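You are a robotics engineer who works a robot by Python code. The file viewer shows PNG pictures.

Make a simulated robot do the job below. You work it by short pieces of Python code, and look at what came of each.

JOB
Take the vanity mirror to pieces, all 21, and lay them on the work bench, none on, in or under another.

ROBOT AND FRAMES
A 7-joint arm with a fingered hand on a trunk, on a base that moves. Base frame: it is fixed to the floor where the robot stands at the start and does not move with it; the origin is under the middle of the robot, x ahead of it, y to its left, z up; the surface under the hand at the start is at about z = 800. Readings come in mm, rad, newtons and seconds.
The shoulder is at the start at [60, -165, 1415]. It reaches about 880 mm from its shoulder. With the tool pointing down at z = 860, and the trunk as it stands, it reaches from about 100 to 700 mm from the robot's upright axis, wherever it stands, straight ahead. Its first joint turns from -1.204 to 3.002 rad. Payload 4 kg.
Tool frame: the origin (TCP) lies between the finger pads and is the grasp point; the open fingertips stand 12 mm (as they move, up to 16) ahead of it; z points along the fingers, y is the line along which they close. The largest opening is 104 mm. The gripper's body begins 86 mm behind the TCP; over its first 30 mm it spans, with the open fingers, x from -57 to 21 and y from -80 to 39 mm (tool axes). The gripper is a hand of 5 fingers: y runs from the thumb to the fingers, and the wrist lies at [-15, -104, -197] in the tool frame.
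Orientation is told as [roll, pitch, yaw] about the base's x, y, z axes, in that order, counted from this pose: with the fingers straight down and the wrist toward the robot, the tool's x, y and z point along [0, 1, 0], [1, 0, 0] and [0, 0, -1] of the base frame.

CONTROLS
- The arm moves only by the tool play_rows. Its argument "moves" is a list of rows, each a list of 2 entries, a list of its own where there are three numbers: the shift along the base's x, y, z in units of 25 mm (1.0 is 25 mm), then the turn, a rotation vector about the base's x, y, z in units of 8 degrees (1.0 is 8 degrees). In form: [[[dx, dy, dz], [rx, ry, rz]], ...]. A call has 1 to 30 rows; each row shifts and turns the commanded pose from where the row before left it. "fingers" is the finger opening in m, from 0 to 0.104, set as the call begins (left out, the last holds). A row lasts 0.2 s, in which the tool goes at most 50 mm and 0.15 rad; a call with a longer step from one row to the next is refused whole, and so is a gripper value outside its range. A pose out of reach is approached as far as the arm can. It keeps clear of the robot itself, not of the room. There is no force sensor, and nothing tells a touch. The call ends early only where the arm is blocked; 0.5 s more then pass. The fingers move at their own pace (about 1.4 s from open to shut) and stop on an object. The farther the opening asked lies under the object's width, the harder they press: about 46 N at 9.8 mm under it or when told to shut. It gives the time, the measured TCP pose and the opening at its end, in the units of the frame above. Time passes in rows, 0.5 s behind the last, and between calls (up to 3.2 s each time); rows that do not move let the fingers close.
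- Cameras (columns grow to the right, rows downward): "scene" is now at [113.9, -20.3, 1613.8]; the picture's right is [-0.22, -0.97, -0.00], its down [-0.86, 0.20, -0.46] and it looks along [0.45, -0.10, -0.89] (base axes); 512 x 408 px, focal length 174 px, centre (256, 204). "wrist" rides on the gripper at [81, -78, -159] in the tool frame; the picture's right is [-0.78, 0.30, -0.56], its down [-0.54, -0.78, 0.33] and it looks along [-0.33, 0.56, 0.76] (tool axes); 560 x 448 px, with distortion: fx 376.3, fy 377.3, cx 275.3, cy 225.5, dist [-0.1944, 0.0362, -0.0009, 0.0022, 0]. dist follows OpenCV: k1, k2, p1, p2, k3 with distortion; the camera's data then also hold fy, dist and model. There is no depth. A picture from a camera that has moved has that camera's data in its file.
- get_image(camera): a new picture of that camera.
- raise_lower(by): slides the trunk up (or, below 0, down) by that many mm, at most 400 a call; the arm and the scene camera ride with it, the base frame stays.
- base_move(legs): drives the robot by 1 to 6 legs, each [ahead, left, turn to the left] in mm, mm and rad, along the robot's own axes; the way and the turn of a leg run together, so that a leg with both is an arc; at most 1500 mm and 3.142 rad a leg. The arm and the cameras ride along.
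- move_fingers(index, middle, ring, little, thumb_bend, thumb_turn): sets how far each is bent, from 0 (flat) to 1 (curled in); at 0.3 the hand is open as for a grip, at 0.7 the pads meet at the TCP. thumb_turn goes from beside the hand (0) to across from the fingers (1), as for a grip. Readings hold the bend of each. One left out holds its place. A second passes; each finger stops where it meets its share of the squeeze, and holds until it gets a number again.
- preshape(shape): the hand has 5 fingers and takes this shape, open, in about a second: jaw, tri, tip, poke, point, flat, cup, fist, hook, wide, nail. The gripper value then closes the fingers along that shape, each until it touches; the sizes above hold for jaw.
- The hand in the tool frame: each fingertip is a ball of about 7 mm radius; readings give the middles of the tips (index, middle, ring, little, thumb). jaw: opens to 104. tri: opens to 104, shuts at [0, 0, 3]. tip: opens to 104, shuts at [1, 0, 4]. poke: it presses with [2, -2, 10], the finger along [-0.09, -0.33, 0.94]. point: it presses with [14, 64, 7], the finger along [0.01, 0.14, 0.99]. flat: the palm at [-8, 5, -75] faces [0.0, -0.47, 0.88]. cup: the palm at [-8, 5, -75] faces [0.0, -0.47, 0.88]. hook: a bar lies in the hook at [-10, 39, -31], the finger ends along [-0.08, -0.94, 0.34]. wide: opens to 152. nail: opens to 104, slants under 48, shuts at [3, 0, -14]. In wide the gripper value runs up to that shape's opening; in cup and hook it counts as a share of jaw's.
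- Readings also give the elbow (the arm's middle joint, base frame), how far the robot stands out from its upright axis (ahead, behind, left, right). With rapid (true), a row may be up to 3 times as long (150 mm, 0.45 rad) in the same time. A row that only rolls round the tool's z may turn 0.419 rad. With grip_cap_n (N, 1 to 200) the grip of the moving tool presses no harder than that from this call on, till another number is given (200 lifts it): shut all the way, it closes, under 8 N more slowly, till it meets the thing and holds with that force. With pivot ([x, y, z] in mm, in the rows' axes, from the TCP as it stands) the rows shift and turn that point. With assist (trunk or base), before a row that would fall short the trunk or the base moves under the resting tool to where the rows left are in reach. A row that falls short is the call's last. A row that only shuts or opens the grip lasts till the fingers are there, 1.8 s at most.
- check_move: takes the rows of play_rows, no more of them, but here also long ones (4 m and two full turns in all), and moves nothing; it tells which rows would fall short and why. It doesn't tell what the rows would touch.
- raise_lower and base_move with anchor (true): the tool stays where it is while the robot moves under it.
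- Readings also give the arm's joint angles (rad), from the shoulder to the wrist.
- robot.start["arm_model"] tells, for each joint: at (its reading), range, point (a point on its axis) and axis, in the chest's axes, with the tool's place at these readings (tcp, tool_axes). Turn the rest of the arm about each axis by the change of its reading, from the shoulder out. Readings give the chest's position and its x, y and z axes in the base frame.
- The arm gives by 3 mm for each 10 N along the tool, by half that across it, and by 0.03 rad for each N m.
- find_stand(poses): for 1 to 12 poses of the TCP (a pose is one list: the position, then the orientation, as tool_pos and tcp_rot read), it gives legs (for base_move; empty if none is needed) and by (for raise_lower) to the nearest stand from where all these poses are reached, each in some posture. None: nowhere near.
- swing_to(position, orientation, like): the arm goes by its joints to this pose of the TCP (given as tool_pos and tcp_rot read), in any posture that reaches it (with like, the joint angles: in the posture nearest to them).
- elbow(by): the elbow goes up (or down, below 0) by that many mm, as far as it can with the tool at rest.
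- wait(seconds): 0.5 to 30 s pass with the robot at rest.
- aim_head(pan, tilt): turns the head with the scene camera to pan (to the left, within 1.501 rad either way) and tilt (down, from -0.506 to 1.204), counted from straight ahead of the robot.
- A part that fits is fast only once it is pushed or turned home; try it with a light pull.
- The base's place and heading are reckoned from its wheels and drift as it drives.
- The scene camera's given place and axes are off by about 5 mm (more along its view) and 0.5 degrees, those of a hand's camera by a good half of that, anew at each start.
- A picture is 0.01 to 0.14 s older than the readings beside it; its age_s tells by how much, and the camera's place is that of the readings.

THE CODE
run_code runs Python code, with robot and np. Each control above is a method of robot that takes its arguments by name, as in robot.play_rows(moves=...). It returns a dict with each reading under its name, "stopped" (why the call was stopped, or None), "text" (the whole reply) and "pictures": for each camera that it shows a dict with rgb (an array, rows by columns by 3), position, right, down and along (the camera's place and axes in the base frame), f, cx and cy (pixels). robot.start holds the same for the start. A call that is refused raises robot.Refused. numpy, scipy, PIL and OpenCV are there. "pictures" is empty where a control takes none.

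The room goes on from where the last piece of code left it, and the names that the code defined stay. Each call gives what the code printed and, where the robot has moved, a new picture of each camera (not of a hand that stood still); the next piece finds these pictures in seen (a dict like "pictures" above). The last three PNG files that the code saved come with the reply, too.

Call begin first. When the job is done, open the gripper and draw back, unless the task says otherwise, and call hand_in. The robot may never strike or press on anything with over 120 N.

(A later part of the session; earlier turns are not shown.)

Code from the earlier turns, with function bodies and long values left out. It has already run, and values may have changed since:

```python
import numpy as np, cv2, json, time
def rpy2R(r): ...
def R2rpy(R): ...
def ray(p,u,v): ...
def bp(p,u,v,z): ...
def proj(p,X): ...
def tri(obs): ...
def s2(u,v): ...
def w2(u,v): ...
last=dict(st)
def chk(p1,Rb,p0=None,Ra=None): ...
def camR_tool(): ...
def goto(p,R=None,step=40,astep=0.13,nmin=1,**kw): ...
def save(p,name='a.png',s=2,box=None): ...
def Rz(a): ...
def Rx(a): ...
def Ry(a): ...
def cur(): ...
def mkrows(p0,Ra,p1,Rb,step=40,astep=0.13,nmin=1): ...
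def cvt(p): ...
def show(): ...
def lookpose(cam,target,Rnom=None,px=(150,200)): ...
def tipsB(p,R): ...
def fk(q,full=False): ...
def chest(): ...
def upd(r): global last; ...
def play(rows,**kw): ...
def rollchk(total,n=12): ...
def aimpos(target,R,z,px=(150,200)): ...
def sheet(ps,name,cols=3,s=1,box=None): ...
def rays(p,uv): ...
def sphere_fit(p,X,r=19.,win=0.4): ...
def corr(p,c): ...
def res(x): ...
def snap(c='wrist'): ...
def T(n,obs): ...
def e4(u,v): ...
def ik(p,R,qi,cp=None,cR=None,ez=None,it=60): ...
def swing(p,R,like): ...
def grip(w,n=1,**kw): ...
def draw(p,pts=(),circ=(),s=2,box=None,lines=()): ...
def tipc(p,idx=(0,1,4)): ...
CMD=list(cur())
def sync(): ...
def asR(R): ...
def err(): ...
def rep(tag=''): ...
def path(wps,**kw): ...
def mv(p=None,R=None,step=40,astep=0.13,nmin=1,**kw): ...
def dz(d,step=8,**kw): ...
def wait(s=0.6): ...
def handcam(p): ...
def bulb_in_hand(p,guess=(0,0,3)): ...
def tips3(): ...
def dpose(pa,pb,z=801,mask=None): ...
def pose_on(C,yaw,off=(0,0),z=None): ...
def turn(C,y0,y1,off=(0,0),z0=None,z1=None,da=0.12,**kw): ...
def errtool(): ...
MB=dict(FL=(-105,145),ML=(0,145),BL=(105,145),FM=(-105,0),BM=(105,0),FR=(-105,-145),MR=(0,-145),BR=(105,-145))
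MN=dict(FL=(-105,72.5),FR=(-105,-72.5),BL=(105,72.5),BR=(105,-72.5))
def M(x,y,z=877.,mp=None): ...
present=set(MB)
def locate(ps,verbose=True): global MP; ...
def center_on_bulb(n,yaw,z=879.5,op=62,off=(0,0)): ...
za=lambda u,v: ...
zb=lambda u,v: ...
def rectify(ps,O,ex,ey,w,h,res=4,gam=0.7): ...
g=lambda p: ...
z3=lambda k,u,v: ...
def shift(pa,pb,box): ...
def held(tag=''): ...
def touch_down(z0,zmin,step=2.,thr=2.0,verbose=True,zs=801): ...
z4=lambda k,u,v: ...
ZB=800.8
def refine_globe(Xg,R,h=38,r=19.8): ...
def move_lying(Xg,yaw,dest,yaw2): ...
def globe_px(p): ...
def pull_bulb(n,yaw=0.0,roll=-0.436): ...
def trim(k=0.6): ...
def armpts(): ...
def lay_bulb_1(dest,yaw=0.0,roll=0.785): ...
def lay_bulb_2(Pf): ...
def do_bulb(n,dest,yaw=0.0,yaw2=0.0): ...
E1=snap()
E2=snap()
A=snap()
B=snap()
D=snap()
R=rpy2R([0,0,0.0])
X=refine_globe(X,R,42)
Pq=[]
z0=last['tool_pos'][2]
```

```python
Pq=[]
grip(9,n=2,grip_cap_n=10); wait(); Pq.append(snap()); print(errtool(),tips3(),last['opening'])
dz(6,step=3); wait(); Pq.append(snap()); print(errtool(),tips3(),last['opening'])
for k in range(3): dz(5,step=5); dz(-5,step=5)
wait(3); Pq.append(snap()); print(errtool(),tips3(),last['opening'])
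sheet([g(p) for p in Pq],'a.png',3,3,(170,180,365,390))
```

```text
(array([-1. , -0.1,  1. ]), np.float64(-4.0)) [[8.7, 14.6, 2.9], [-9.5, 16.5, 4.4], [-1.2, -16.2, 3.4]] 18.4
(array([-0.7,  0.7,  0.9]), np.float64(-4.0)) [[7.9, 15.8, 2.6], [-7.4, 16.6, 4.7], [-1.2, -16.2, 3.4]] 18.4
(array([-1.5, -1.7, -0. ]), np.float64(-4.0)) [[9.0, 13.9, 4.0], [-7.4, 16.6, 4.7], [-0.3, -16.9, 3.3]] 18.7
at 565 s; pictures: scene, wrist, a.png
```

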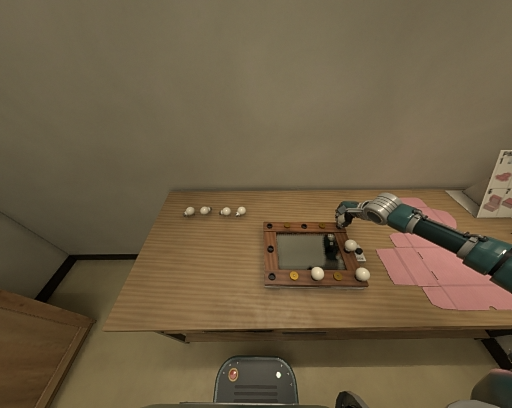

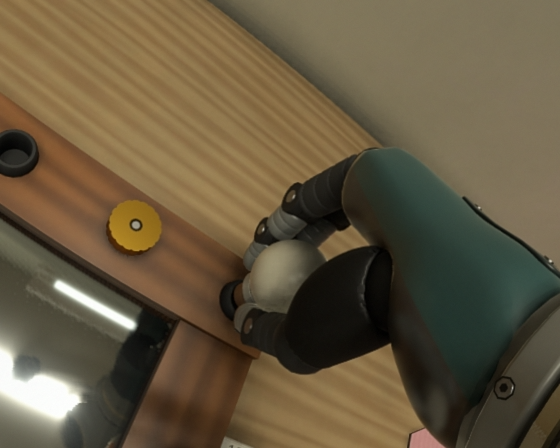

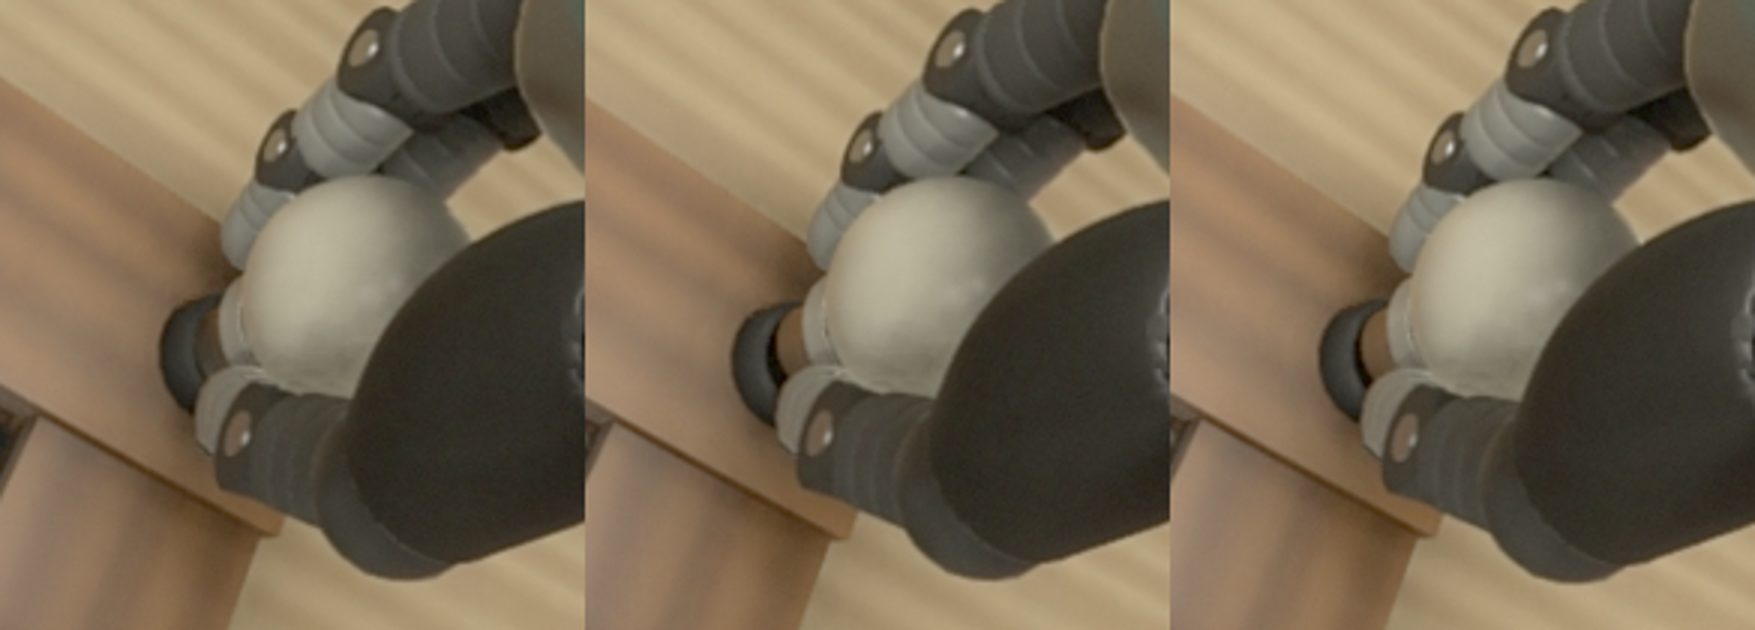

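```python
def holding(lo=15.5,hi=24):
    t=np.array(last['fingertips']); w=(t[0,1]+t[1,1])/2-t[4,1]-14
    p=snap(); v=p['rgb'][262:292,268:292].mean()
    print('   hold? w',round(w,1),'op',last['opening'],'bright',round(v),tips3()); return p
def neck_carry(dest,zc,via=()):
    mv([CMD[0][0],CMD[0][1],zc],step=6)
    path([([v[0],v[1],zc],None,dict(step=16)) for v in via]+[([dest[0],via[-1][1] if via else CMD[0][1],zc],None,dict(step=16))]); Pq=[holding()]
    mv([CMD[0][0],CMD[0][1],ZB+32],step=10)
    mv([dest[0],dest[1]+15,ZB+32],step=16); wait(); trim(); Pq.append(holding())
    R=rpy2R([0.83,0,0]); t=chk([dest[0],dest[1]+15,ZB+20],R)['text'].split('\n')[0]; assert 'every' in t,t
    mv([dest[0],dest[1]+15,ZB+29],R,astep=0.07); wait(); trim(); rep(); Pq.append(holding()); print('elbow,wrist',armpts()[[3,5]].round(0))
    sheet([g(p) for p in Pq],'a.png',3,2.5,(120,180,365,400))
grip(13,n=1,grip_cap_n=10)
neck_carry((792,85),888); present.discard('BR')
```

```text
hold? w 18.2 op 18.7 bright 114 [[9.0, 13.9, 4.0], [-7.4, 16.6, 4.7], [-0.3, -16.9, 3.3]]
   hold? w 18.0 op 19.0 bright 75 [[8.2, 14.5, 3.4], [-9.2, 14.7, 2.7], [1.8, -17.4, 3.0]]
 p [790.6 101.8 831.3] rpy [0.834 0.    0.002] err [-0.6  0.7  0.6] [0.003 0.    0.001] op 19.0 q [ 0.97  0.51 -1.32  1.14  1.55 -0.33  0.57] ez 1046.3
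   hold? w 17.5 op 19.0 bright 192 [[8.2, 14.5, 3.4], [-9.2, 14.7, 2.7], [0.1, -16.9, 2.7]]
elbow,wrist [[ 427. -214. 1044.]
 [ 688.  -53.  951.]]
at 579 s; pictures: scene, wrist, a.png
```

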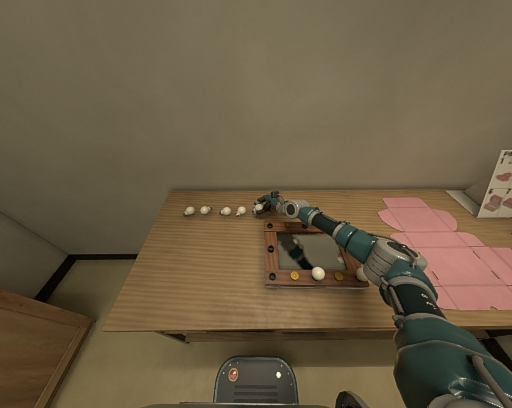

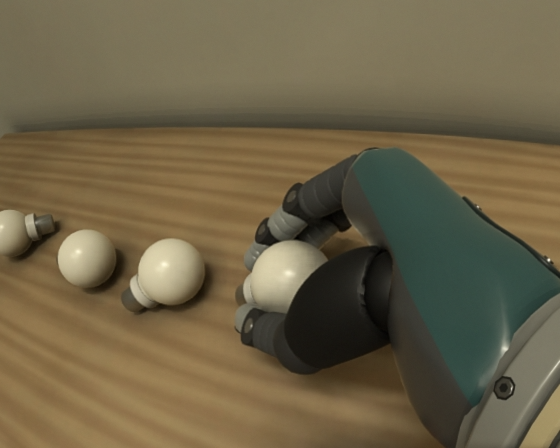

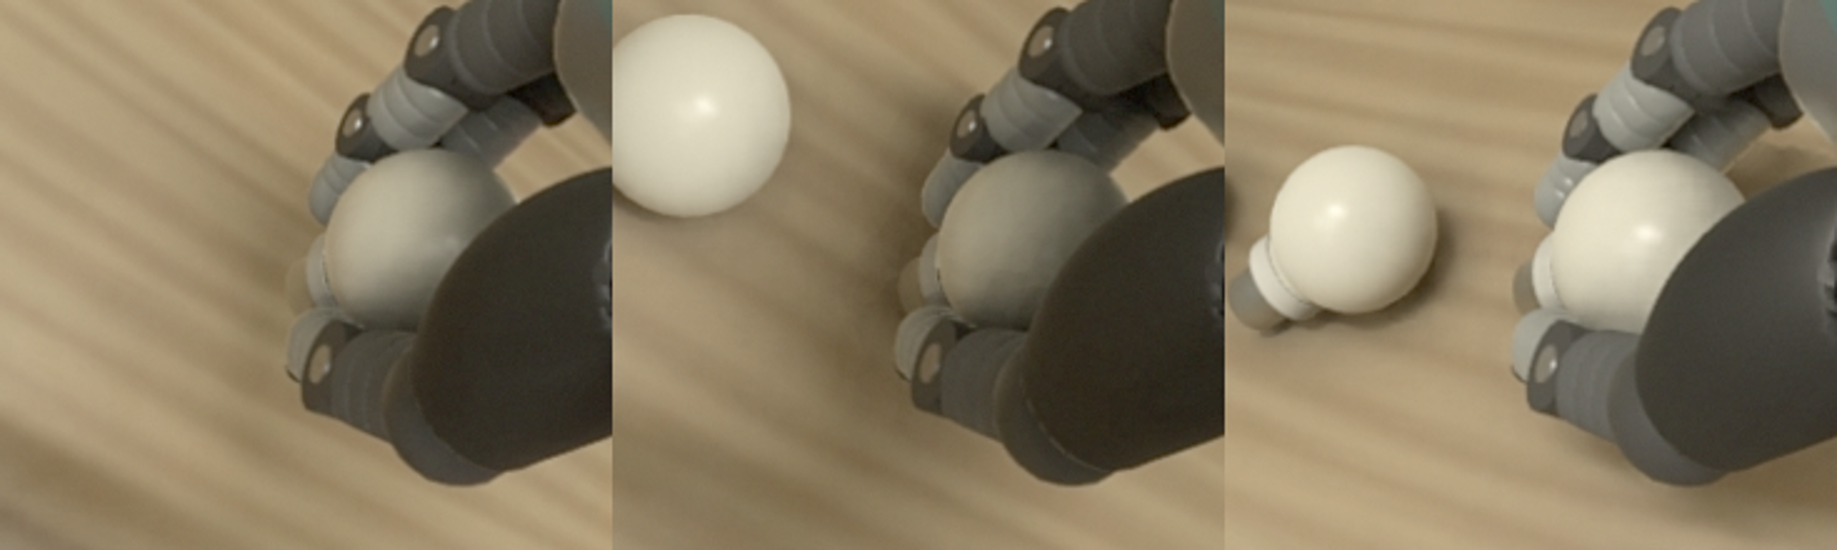

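```python
def neck_release():
    mv([CMD[0][0],CMD[0][1],ZB+18.5],step=3); wait(); rep(); Pq=[snap()]
    for w in [21,25,29,33,38,44,56]:
        grip(w); Pq.append(snap())
    dz(65,step=10); wait(); Pq.append(snap())
    sheet([g(p) for p in Pq],'b.png',5,1.6,(140,190,365,400))
    dz(70,step=30)
neck_release()
```

```text
p [792.   99.7 817.8] rpy [0.835 0.001 0.003] err [ 0.8 -1.3 -1.5] [0.004 0.001 0.002] op 19.0 q [ 0.94  0.49 -1.29  1.1   1.6  -0.34  0.49] ez 1039.0
at 589 s; pictures: scene, wrist, b.png
```

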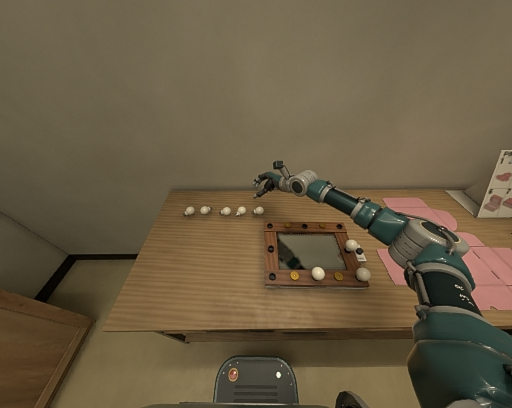

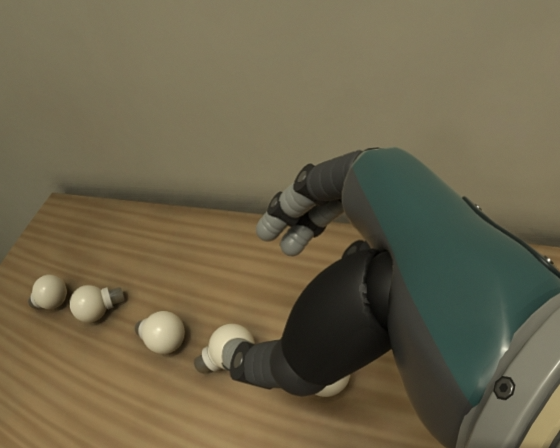

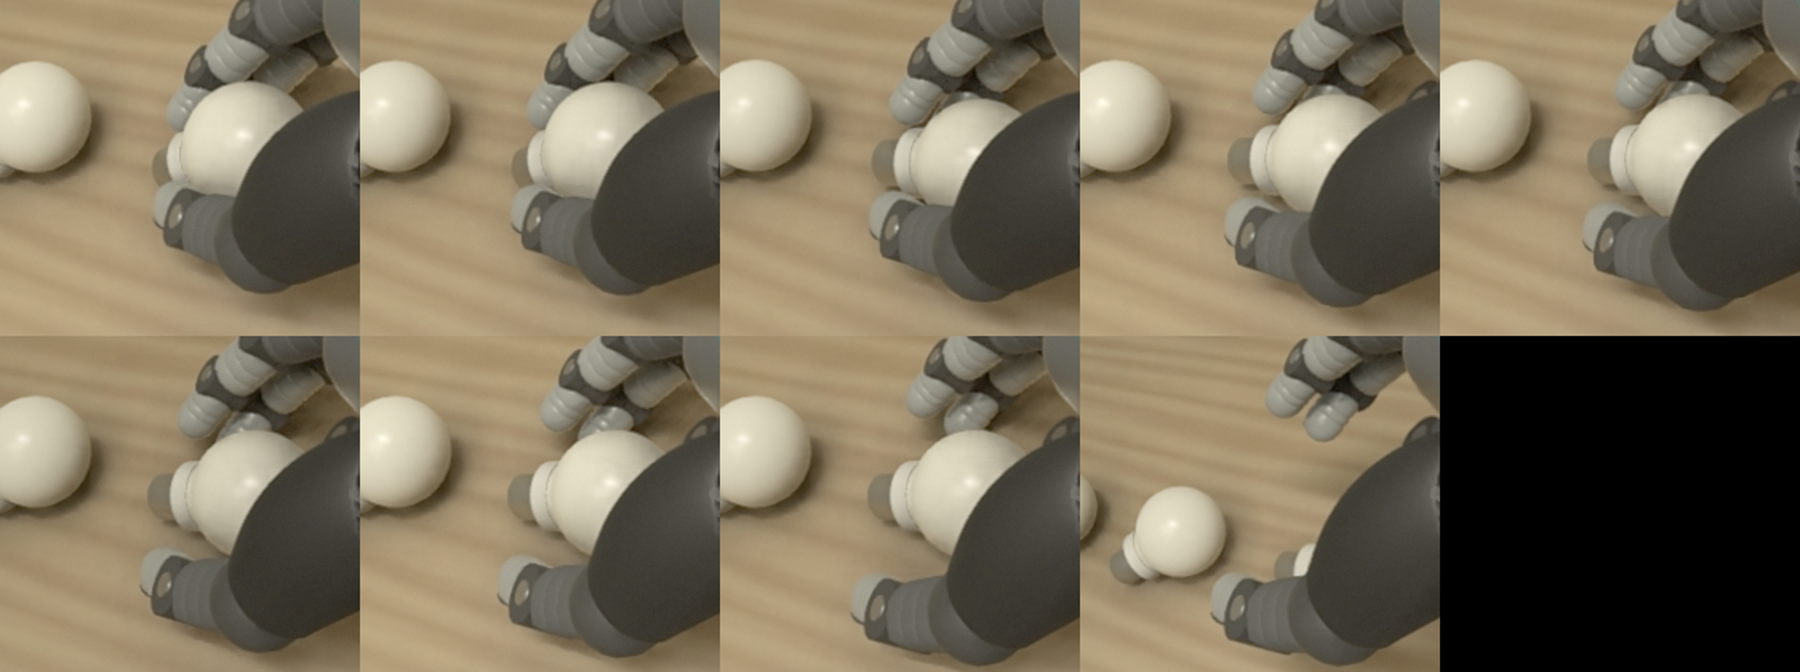

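```python
def neck_pull(n,yaw=0.0):
    R=rpy2R([0,0,yaw]); X=M(*MB[n])
    t=chk([X[0],X[1],955],R)['text'].split('\n')[0]; assert 'every' in t,t
    mv([X[0],X[1],955],R,fingers=0.058,step=35); wait(); trim()
    X=refine_globe(X,R,42)
    mv(X-R@np.array([1.0,0,-16.3]),step=8); wait(); rep(); Pq=[snap()]
    for w in [30,20]: grip(w,n=2,grip_cap_n=10)
    Pq.append(snap()); print(errtool(),tips3(),last['opening'])
    z0=last['tool_pos'][2]
    for k in range(4):
        dz(2.5); d=last['tool_pos'][2]-z0; print(k,round(d,1),errtool(),tips3(),last['opening'])
        if k>=2 and d>2.5*(k+1)-2: break
    else: raise Exception('not free')
    Pq.append(snap())
    grip(13,n=2,grip_cap_n=10); dz(5,step=3); wait(); Pq.append(holding())
    sheet([g(p) for p in Pq],'c.png',4,2.3,(170,180,365,390))
    assert 16<last['opening']<23
def check_hold():
    t=np.array(last['fingertips']); w=(t[0,1]+t[1,1])/2-t[4,1]-14
    assert w>15.3,'lost?'
neck_pull('MR'); present.discard('MR'); neck_carry((792,0),888); check_hold(); neck_release()
```

```text
refine [2.  0.2 0. ] 63 range z 877.9
 p [ 580.5 -245.7  860.7] rpy [ 0.002 -0.002 -0.001] err [0.3 0.8 0. ] [ 0.002 -0.002 -0.001] op 57.0 q [ 1.03  1.46 -1.5   1.99  0.78 -0.69  0.91] ez 1186.6
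(array([-1.2, -0.6,  1.3]), np.float64(-0.0)) [[7.8, 16.4, 2.4], [-8.2, 17.1, 3.3], [-0.3, -18.0, 1.8]] 25.2
0 0.5 (array([-1. , -1.1,  3.3]), np.float64(-0.0)) [[7.8, 16.4, 2.4], [-8.7, 16.7, 3.4], [-0.3, -18.0, 1.8]] 24.9
1 6.5 (array([ 0.5,  1.1, -0.2]), np.float64(0.0)) [[8.3, 15.5, 2.9], [-8.8, 15.6, 3.3], [1.6, -16.2, 2.1]] 21.6
2 8.9 (array([-0.4,  0.2, -0.1]), np.float64(0.0)) [[7.3, 16.6, 2.8], [-8.0, 17.1, 3.1], [0.3, -17.1, 1.8]] 21.3
   hold? w 18.9 op 19.0 bright 116 [[9.6, 16.1, 3.2], [-9.2, 16.7, 3.9], [-0.5, -16.5, 2.6]]
   hold? w 18.9 op 19.3 bright 113 [[9.6, 16.1, 3.2], [-9.2, 16.7, 3.9], [-0.5, -16.5, 2.6]]
   hold? w 18.1 op 19.5 bright 80 [[8.0, 15.0, 2.9], [-9.0, 15.6, 2.7], [-0.5, -16.8, 3.5]]
 p [791.6  14.7 829.5] rpy [ 0.831  0.003 -0.   ] err [-0.2 -0.1 -0.1] [ 0.001  0.002 -0.   ] op 19.4 q [ 0.9   0.62 -1.17  1.11  1.82 -0.45  0.2 ] ez 1042.5
   hold? w 18.1 op 19.4 bright 186 [[8.0, 15.0, 2.9], [-9.0, 15.6, 2.7], [-0.5, -16.8, 3.5]]
elbow,wrist [[ 401. -247. 1041.]
 [ 688. -136.  951.]]
 p [793.6  15.1 819.5] rpy [0.833 0.003 0.   ] err [1.8 0.3 0.2] [ 0.003  0.002 -0.   ] op 19.4 q [ 0.88  0.6  -1.14  1.07  1.84 -0.45  0.15] ez 1034.4
at 627 s; pictures: scene, wrist, c.png, a.png, b.png
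```

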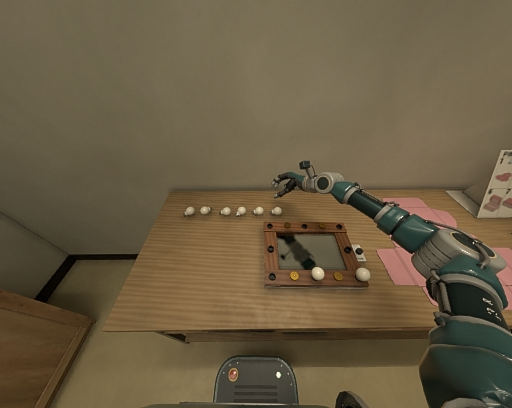

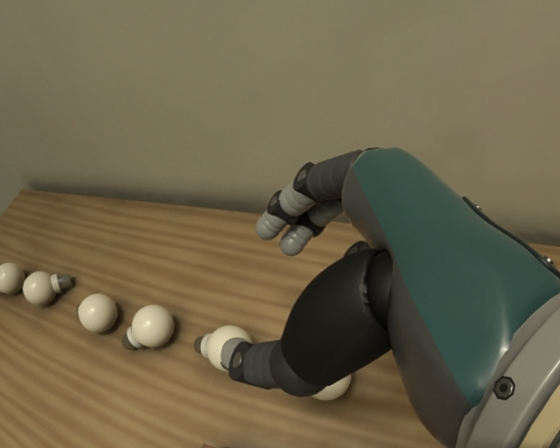

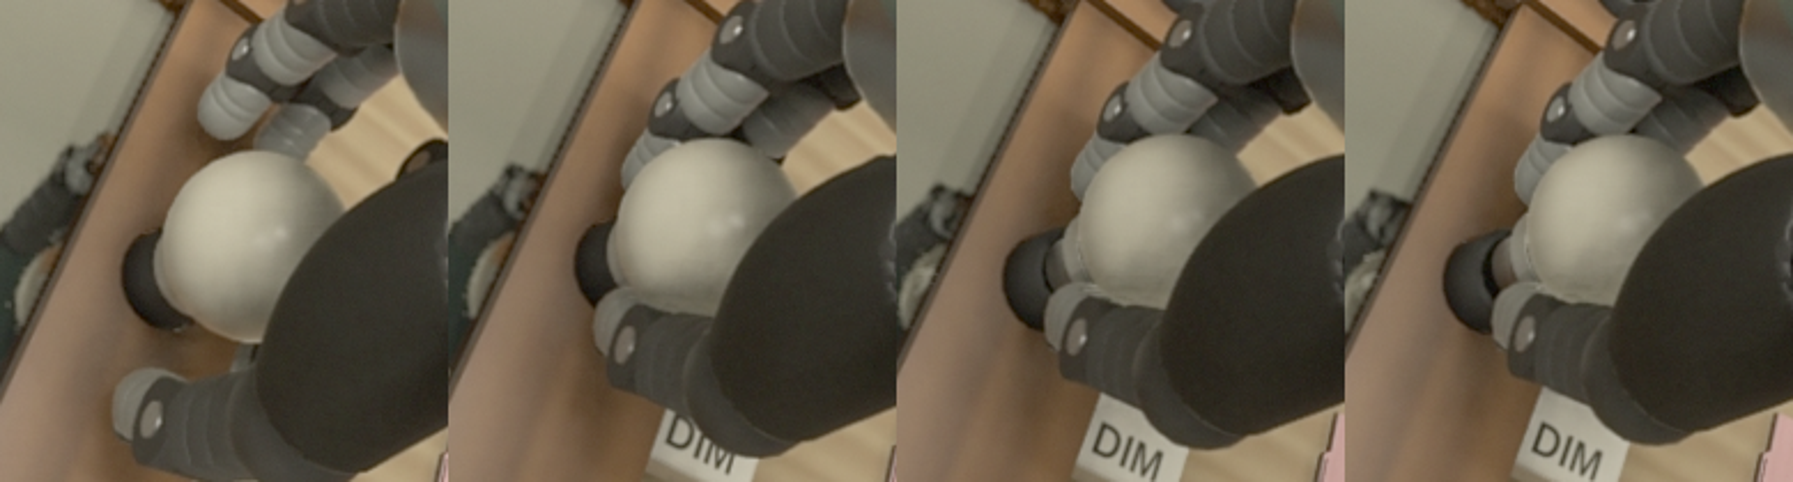

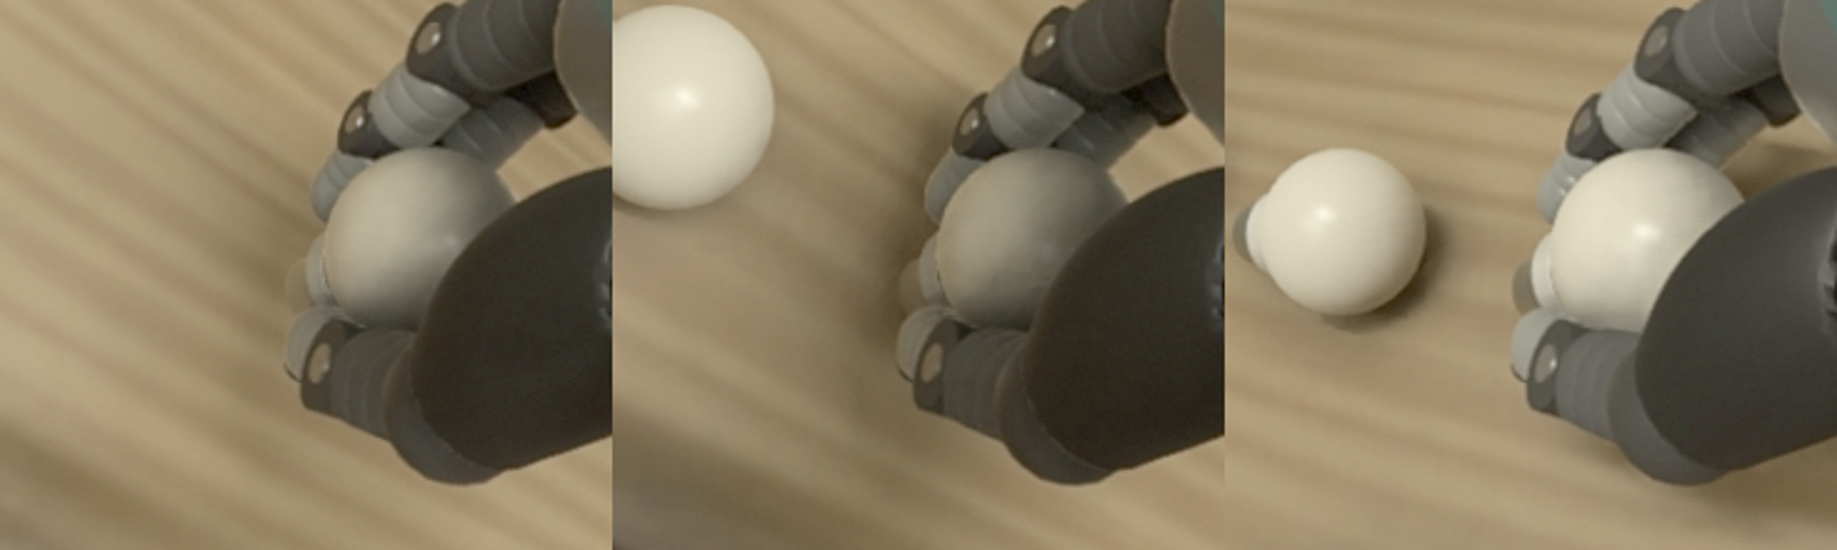

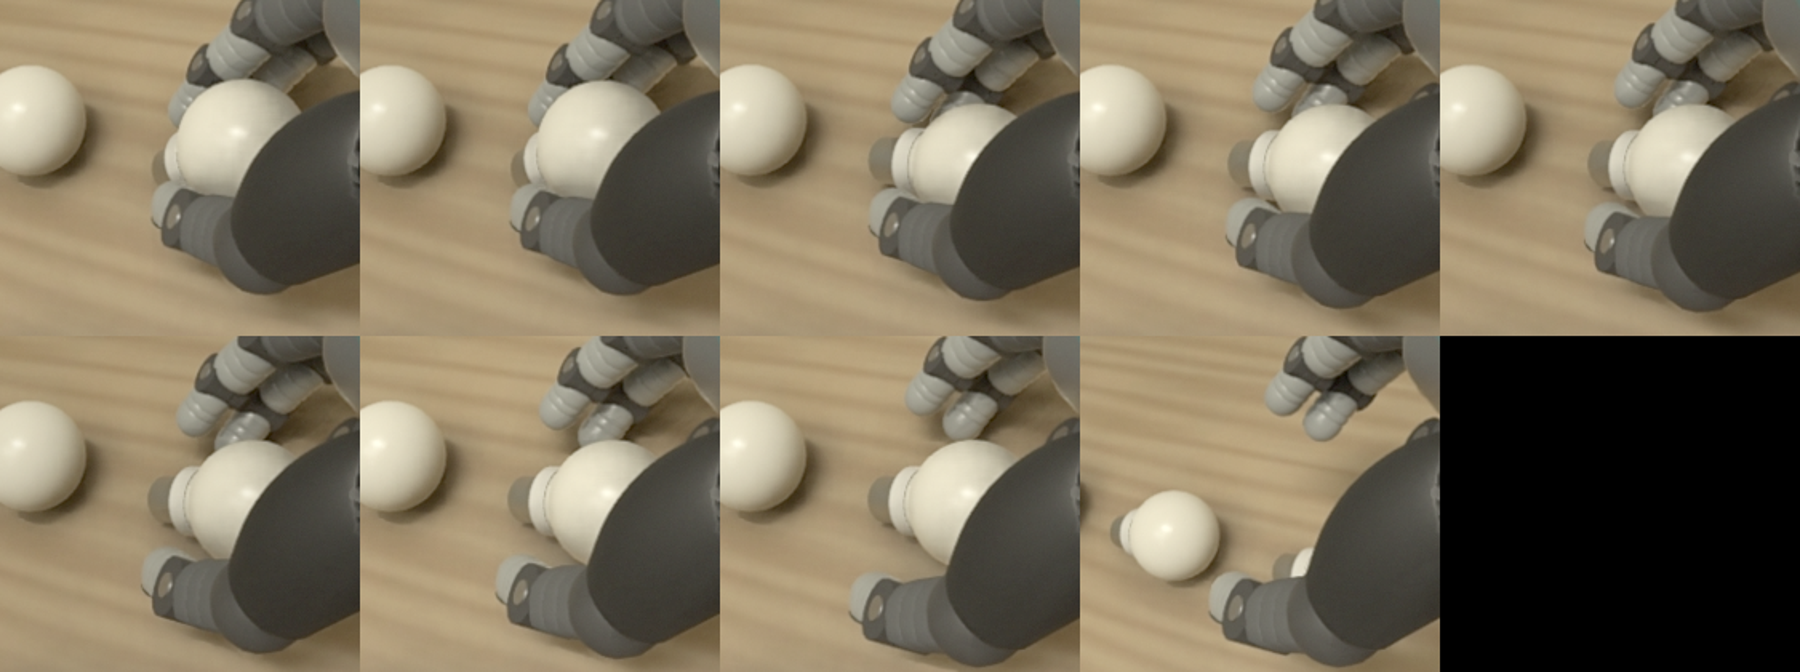

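```python
mv([620,-100,960],[0,0,0]); r=upd(robot.raise_lower(by=100,anchor=True)); wait(); sync(); rep()
neck_pull('FM'); present.discard('FM')
mv([CMD[0][0],CMD[0][1],890],step=6); mv([620,CMD[0][1],890],step=16); holding(); check_hold()
r=upd(robot.raise_lower(by=-100,anchor=True)); wait(); sync(); rep()
neck_carry((792,-85),890); check_hold(); neck_release()
```

```text
p [ 620.9 -100.9  959. ] rpy [-0.    -0.002 -0.   ] err [0. 0. 0.] [0. 0. 0.] op 54.1 q [ 1.18  1.09 -1.61  2.04  0.59 -1.02  1.25] ez 1249.7
refine [ 0.7 -0.8  0. ] 72 range z 879.1
 p [476.7 -99.2 859.9] rpy [-0.    -0.002 -0.   ] err [-0.3  1.1 -0.8] [-0.    -0.002 -0.   ] op 56.8 q [ 0.83  1.19 -1.75  2.22  0.01 -1.02  1.63] ez 1212.2
(array([ 0.3, -2.2,  2. ]), np.float64(1.0)) [[7.7, 16.3, 3.1], [-7.9, 18.1, 3.2], [0.1, -18.2, 2.2]] 24.9
0 0.5 (array([ 0.3, -2.3,  4. ]), np.float64(1.0)) [[7.8, 17.0, 3.6], [-7.9, 18.1, 3.2], [0.3, -17.3, 1.6]] 24.9
1 6.6 (array([ 0.8, -0. ,  0.4]), np.float64(-0.0)) [[9.2, 14.7, 4.0], [-9.3, 16.6, 3.2], [0.3, -15.2, 2.1]] 21.8
2 8.5 (array([0.6, 0.7, 1. ]), np.float64(-0.0)) [[7.8, 14.9, 3.4], [-8.0, 16.7, 3.3], [0.1, -16.2, 1.6]] 21.4
   hold? w 17.4 op 17.9 bright 99 [[7.5, 15.0, 5.0], [-9.4, 16.7, 4.6], [0.8, -15.6, 3.3]]
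   hold? w 18.0 op 18.2 bright 99 [[7.5, 15.0, 5.0], [-8.2, 16.5, 2.8], [-0.3, -16.2, 3.4]]
 p [621.4 -99.3 890.4] rpy [ 0.001  0.001 -0.   ] err [0. 0. 0.] [0. 0. 0.] op 18.3 q [ 1.26  1.11 -1.62  2.07  0.67 -1.05  1.22] ez 1162.4
   hold? w 18.8 op 19.0 bright 95 [[8.6, 14.5, 4.7], [-8.4, 17.2, 2.7], [0.2, -16.9, 2.5]]
   hold? w 18.8 op 19.0 bright 92 [[8.6, 14.5, 4.7], [-8.4, 17.2, 2.7], [0.2, -16.9, 2.5]]
 p [791.9 -70.7 831.3] rpy [0.827 0.003 0.006] err [-0.  -0.3  0.6] [-0.002  0.002  0.004] op 18.9 q [ 0.89  0.7  -1.1   1.    2.07 -0.59 -0.1 ] ez 1050.5
   hold? w 18.8 op 18.9 bright 182 [[8.6, 14.5, 4.7], [-8.4, 17.2, 2.7], [0.2, -16.9, 2.5]]
elbow,wrist [[ 387. -270. 1051.]
 [ 689. -221.  956.]]
 p [792.5 -71.1 819.5] rpy [0.827 0.003 0.006] err [ 0.5 -0.7  0.2] [-0.002  0.002  0.004] op 20.6 q [ 0.87  0.68 -1.08  0.96  2.08 -0.6  -0.15] ez 1042.6
at 670 s; pictures: scene, wrist, c.png, a.png, b.png
```

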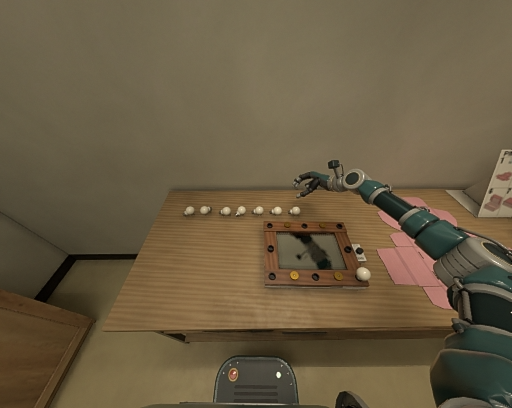

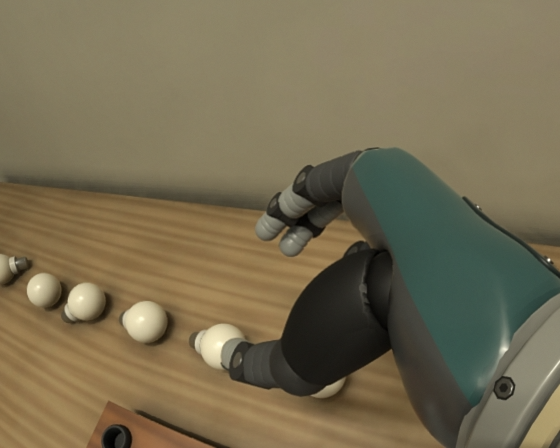

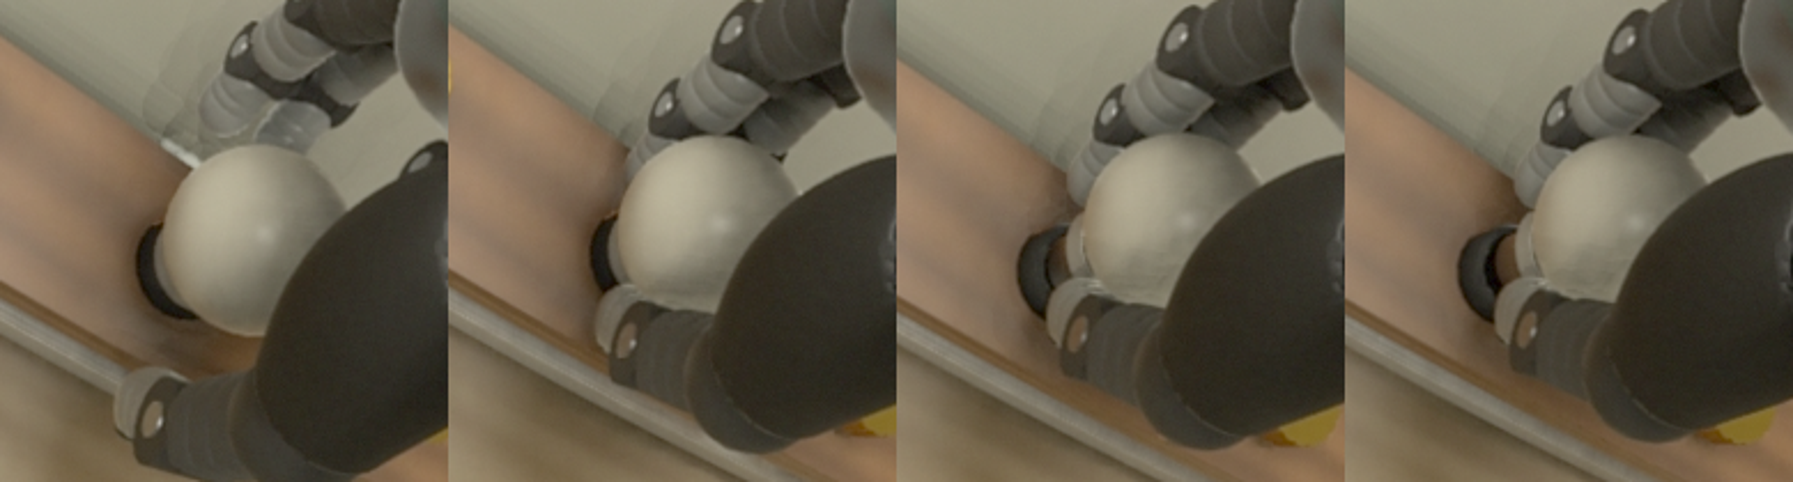

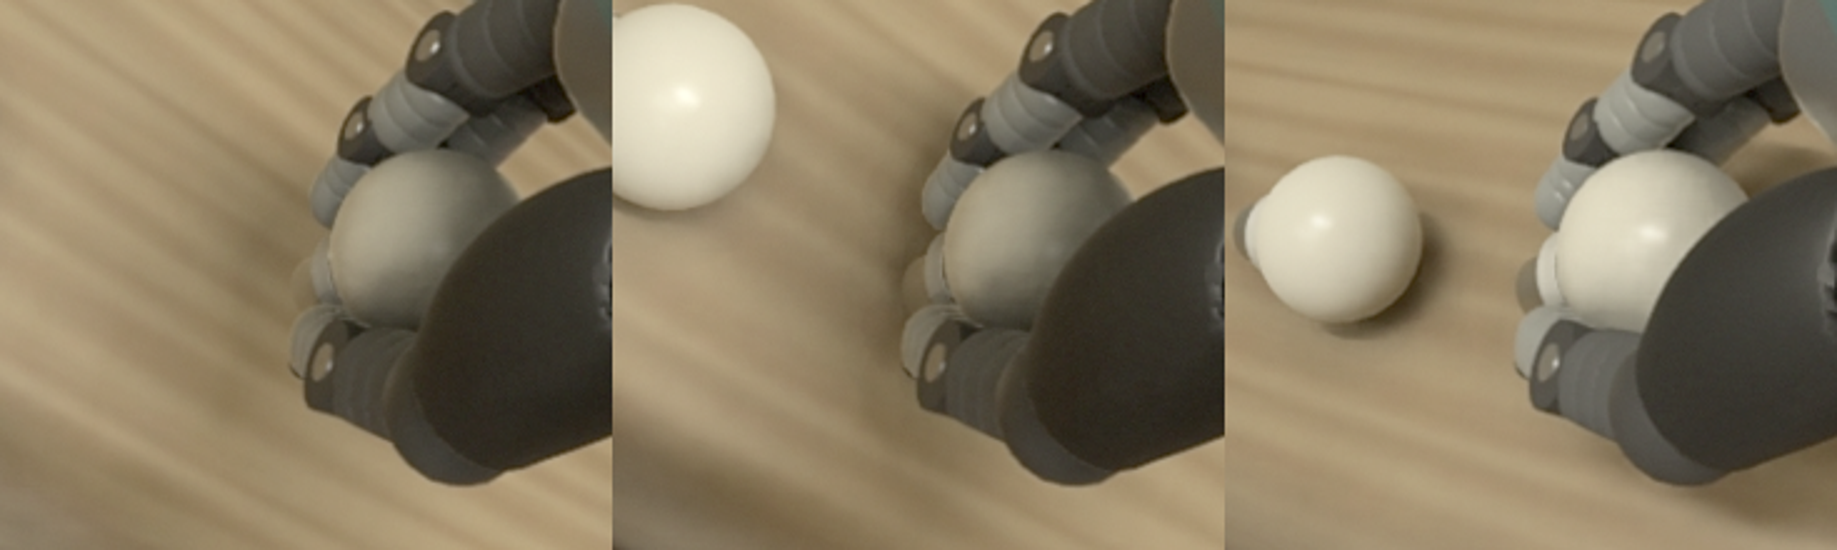

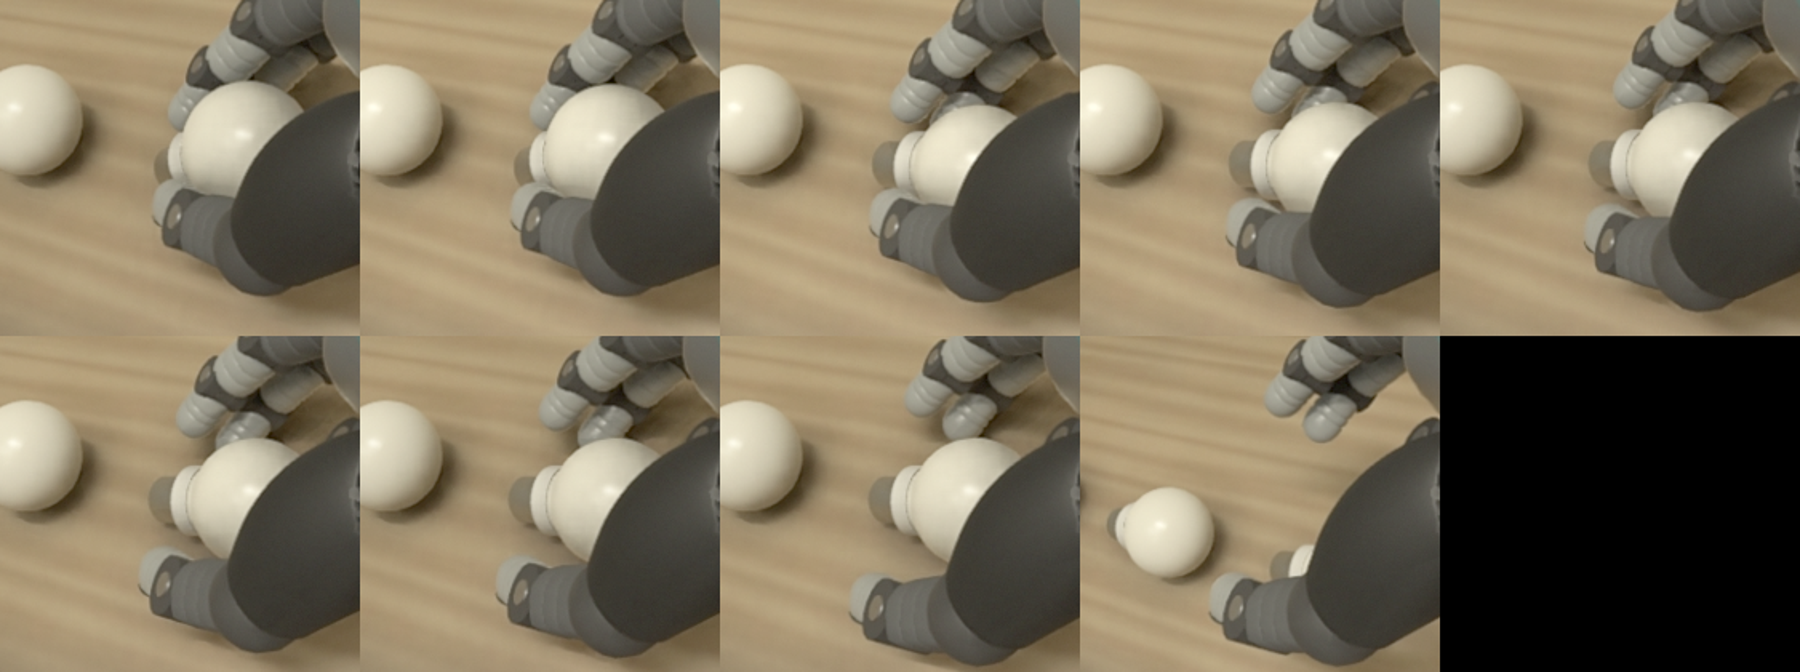

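```python
mv([620,-200,960],[0,0,0]); r=upd(robot.raise_lower(by=100,anchor=True)); wait(); sync(); rep()
neck_pull('FR'); present.discard('FR')
mv([CMD[0][0],CMD[0][1],890],step=6); mv([620,CMD[0][1],890],step=16); holding(); check_hold()
r=upd(robot.raise_lower(by=-120,anchor=True)); wait(); sync(); rep()
neck_carry((792,-170),890); check_hold(); neck_release()
import os; os.remove('a.png'); os.remove('c.png')
```

```text
p [ 621.  -200.2  958.8] rpy [0. 0. 0.] err [0. 0. 0.] [0. 0. 0.] op 54.1 q [ 1.16  1.29 -1.59  1.95  0.74 -0.8   1.  ] ez 1266.1
refine [ 3.8 -0.1  0. ] 65 range z 878.0
 p [ 476.  -246.8  860.9] rpy [0.    0.    0.003] err [-1.  -2.3  0.2] [0.    0.    0.003] op 57.4 q [ 0.88  1.51 -1.78  2.05  0.04 -0.54  1.54] ez 1284.7
(array([-1.6, -3.9, -0.2]), np.float64(-0.0)) [[7.7, 17.2, 3.2], [-8.2, 15.9, 2.1], [0.2, -17.6, 2.0]] 24.8
0 0.5 (array([-1.7, -3.8,  1.8]), np.float64(-2.0)) [[9.4, 16.6, 2.7], [-8.2, 15.9, 2.1], [-0.4, -17.8, 3.2]] 24.1
1 4.9 (array([-1.5, -3.8, -0.1]), np.float64(2.0)) [[8.5, 15.9, 3.2], [-8.9, 16.1, 2.8], [0.2, -15.3, 2.8]] 23.0
2 7.1 (array([-1.1, -2.2,  0.2]), np.float64(2.0)) [[8.5, 15.9, 3.2], [-8.9, 16.1, 2.8], [0.9, -15.6, 2.9]] 22.9
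   hold? w 16.6 op 21.1 bright 108 [[8.7, 15.6, 3.2], [-10.9, 15.8, 2.9], [-0.4, -14.9, 1.8]]
   hold? w 16.7 op 21.2 bright 124 [[8.7, 15.8, 3.2], [-10.9, 15.8, 2.9], [-0.4, -14.9, 1.8]]
 p [ 617.2 -246.4  890.2] rpy [-0.     0.001  0.002] err [0. 0. 0.] [0. 0. 0.] op 20.8 q [ 1.42  1.41 -1.73  1.94  0.97 -0.77  0.79] ez 1181.8
   hold? w 18.0 op 20.9 bright 111 [[8.7, 15.8, 3.2], [-8.5, 16.3, 2.2], [0.4, -15.9, 1.5]]
   hold? w 18.0 op 20.9 bright 106 [[8.7, 15.8, 3.2], [-8.5, 16.3, 2.2], [0.4, -15.9, 1.5]]
 p [ 794.  -153.6  829.4] rpy [ 0.828  0.002 -0.001] err [ 0.8  0.6 -0.2] [-0.001  0.001 -0.001] op 20.4 q [ 0.94  0.77 -1.1   0.84  2.26 -0.74 -0.3 ] ez 1049.7
   hold? w 17.5 op 20.4 bright 184 [[9.2, 14.9, 2.4], [-8.5, 16.3, 2.2], [0.1, -15.9, 2.9]]
elbow,wrist [[ 383. -289. 1051.]
 [ 688. -305.  954.]]
 p [ 793.1 -152.9  819.9] rpy [ 0.828  0.002 -0.001] err [-0.1  1.3  0.6] [-0.001  0.001 -0.001] op 20.9 q [ 0.92  0.75 -1.08  0.81  2.27 -0.75 -0.33] ez 1046.5
at 715 s; pictures: scene, wrist, b.png
```

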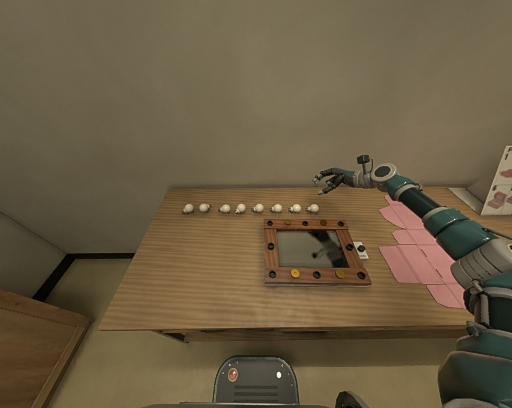

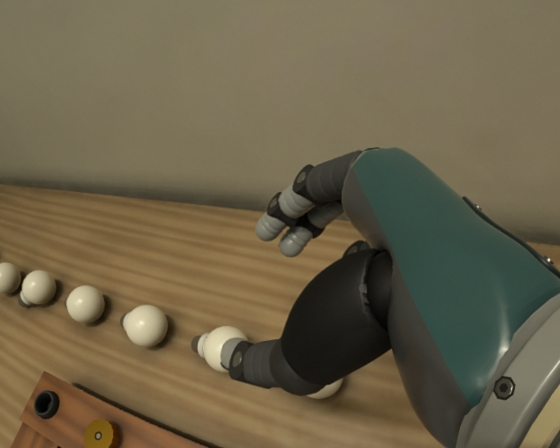

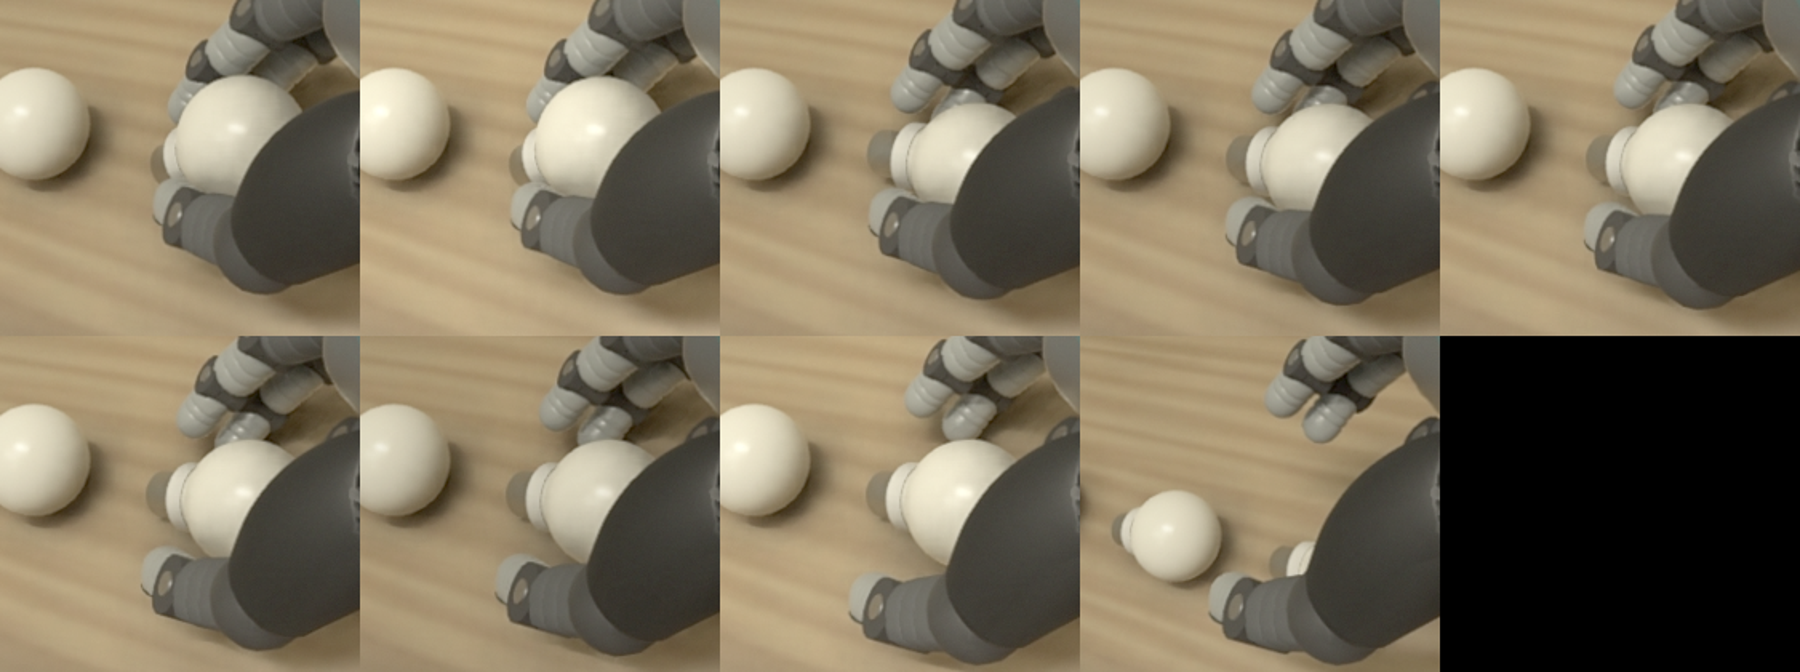

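```python
mv([640,-220,950],[0,0,0]); r=upd(robot.raise_lower(by=110,anchor=True)); wait(); sync()
K=M(-1.6,-191,842)
KV=[]
for yaw in [0,0.9]:
    R=rpy2R([0,0,yaw]); mv(aimpos(K,R,900,(190,270)),R); wait(); trim(); KV.append(snap()); rep()
def circ3(C,r,n=40):
    th=np.linspace(0,2*np.pi,n); return np.array(C)+r*np.stack([np.cos(th),np.sin(th),0*th],1)
def model_lines():
    return [circ3(M(*v,851),10.5) for v in MB.values()]+[circ3(M(*v,858),14) for v in MN.values()]+[circ3(K,9)]
sheet([draw(dict(p,rgb=g(p)),lines=model_lines(),s=3,box=(20,120,300,400)) for p in KV],'a.png',2,1)
mv([560,-200,1000],[0,0,0])
```

```text
p [ 560.7 -319.5  899.6] rpy [ 0.001 -0.002  0.008] err [-0.3 -0.5 -0.2] [ 0.001 -0.001  0.005] op 53.3 q [ 1.05  1.51 -1.68  1.8   0.82 -0.41  0.79] ez 1277.6
 p [ 586.4 -317.2  899.6] rpy [0.007 0.    0.899] err [-0.6  0.8 -0.2] [ 0.003  0.004 -0.001] op 53.3 q [ 1.08  1.34 -1.6   1.36  2.3  -0.76 -1.35] ez 1256.0
at 726 s; pictures: scene, wrist, a.png
```

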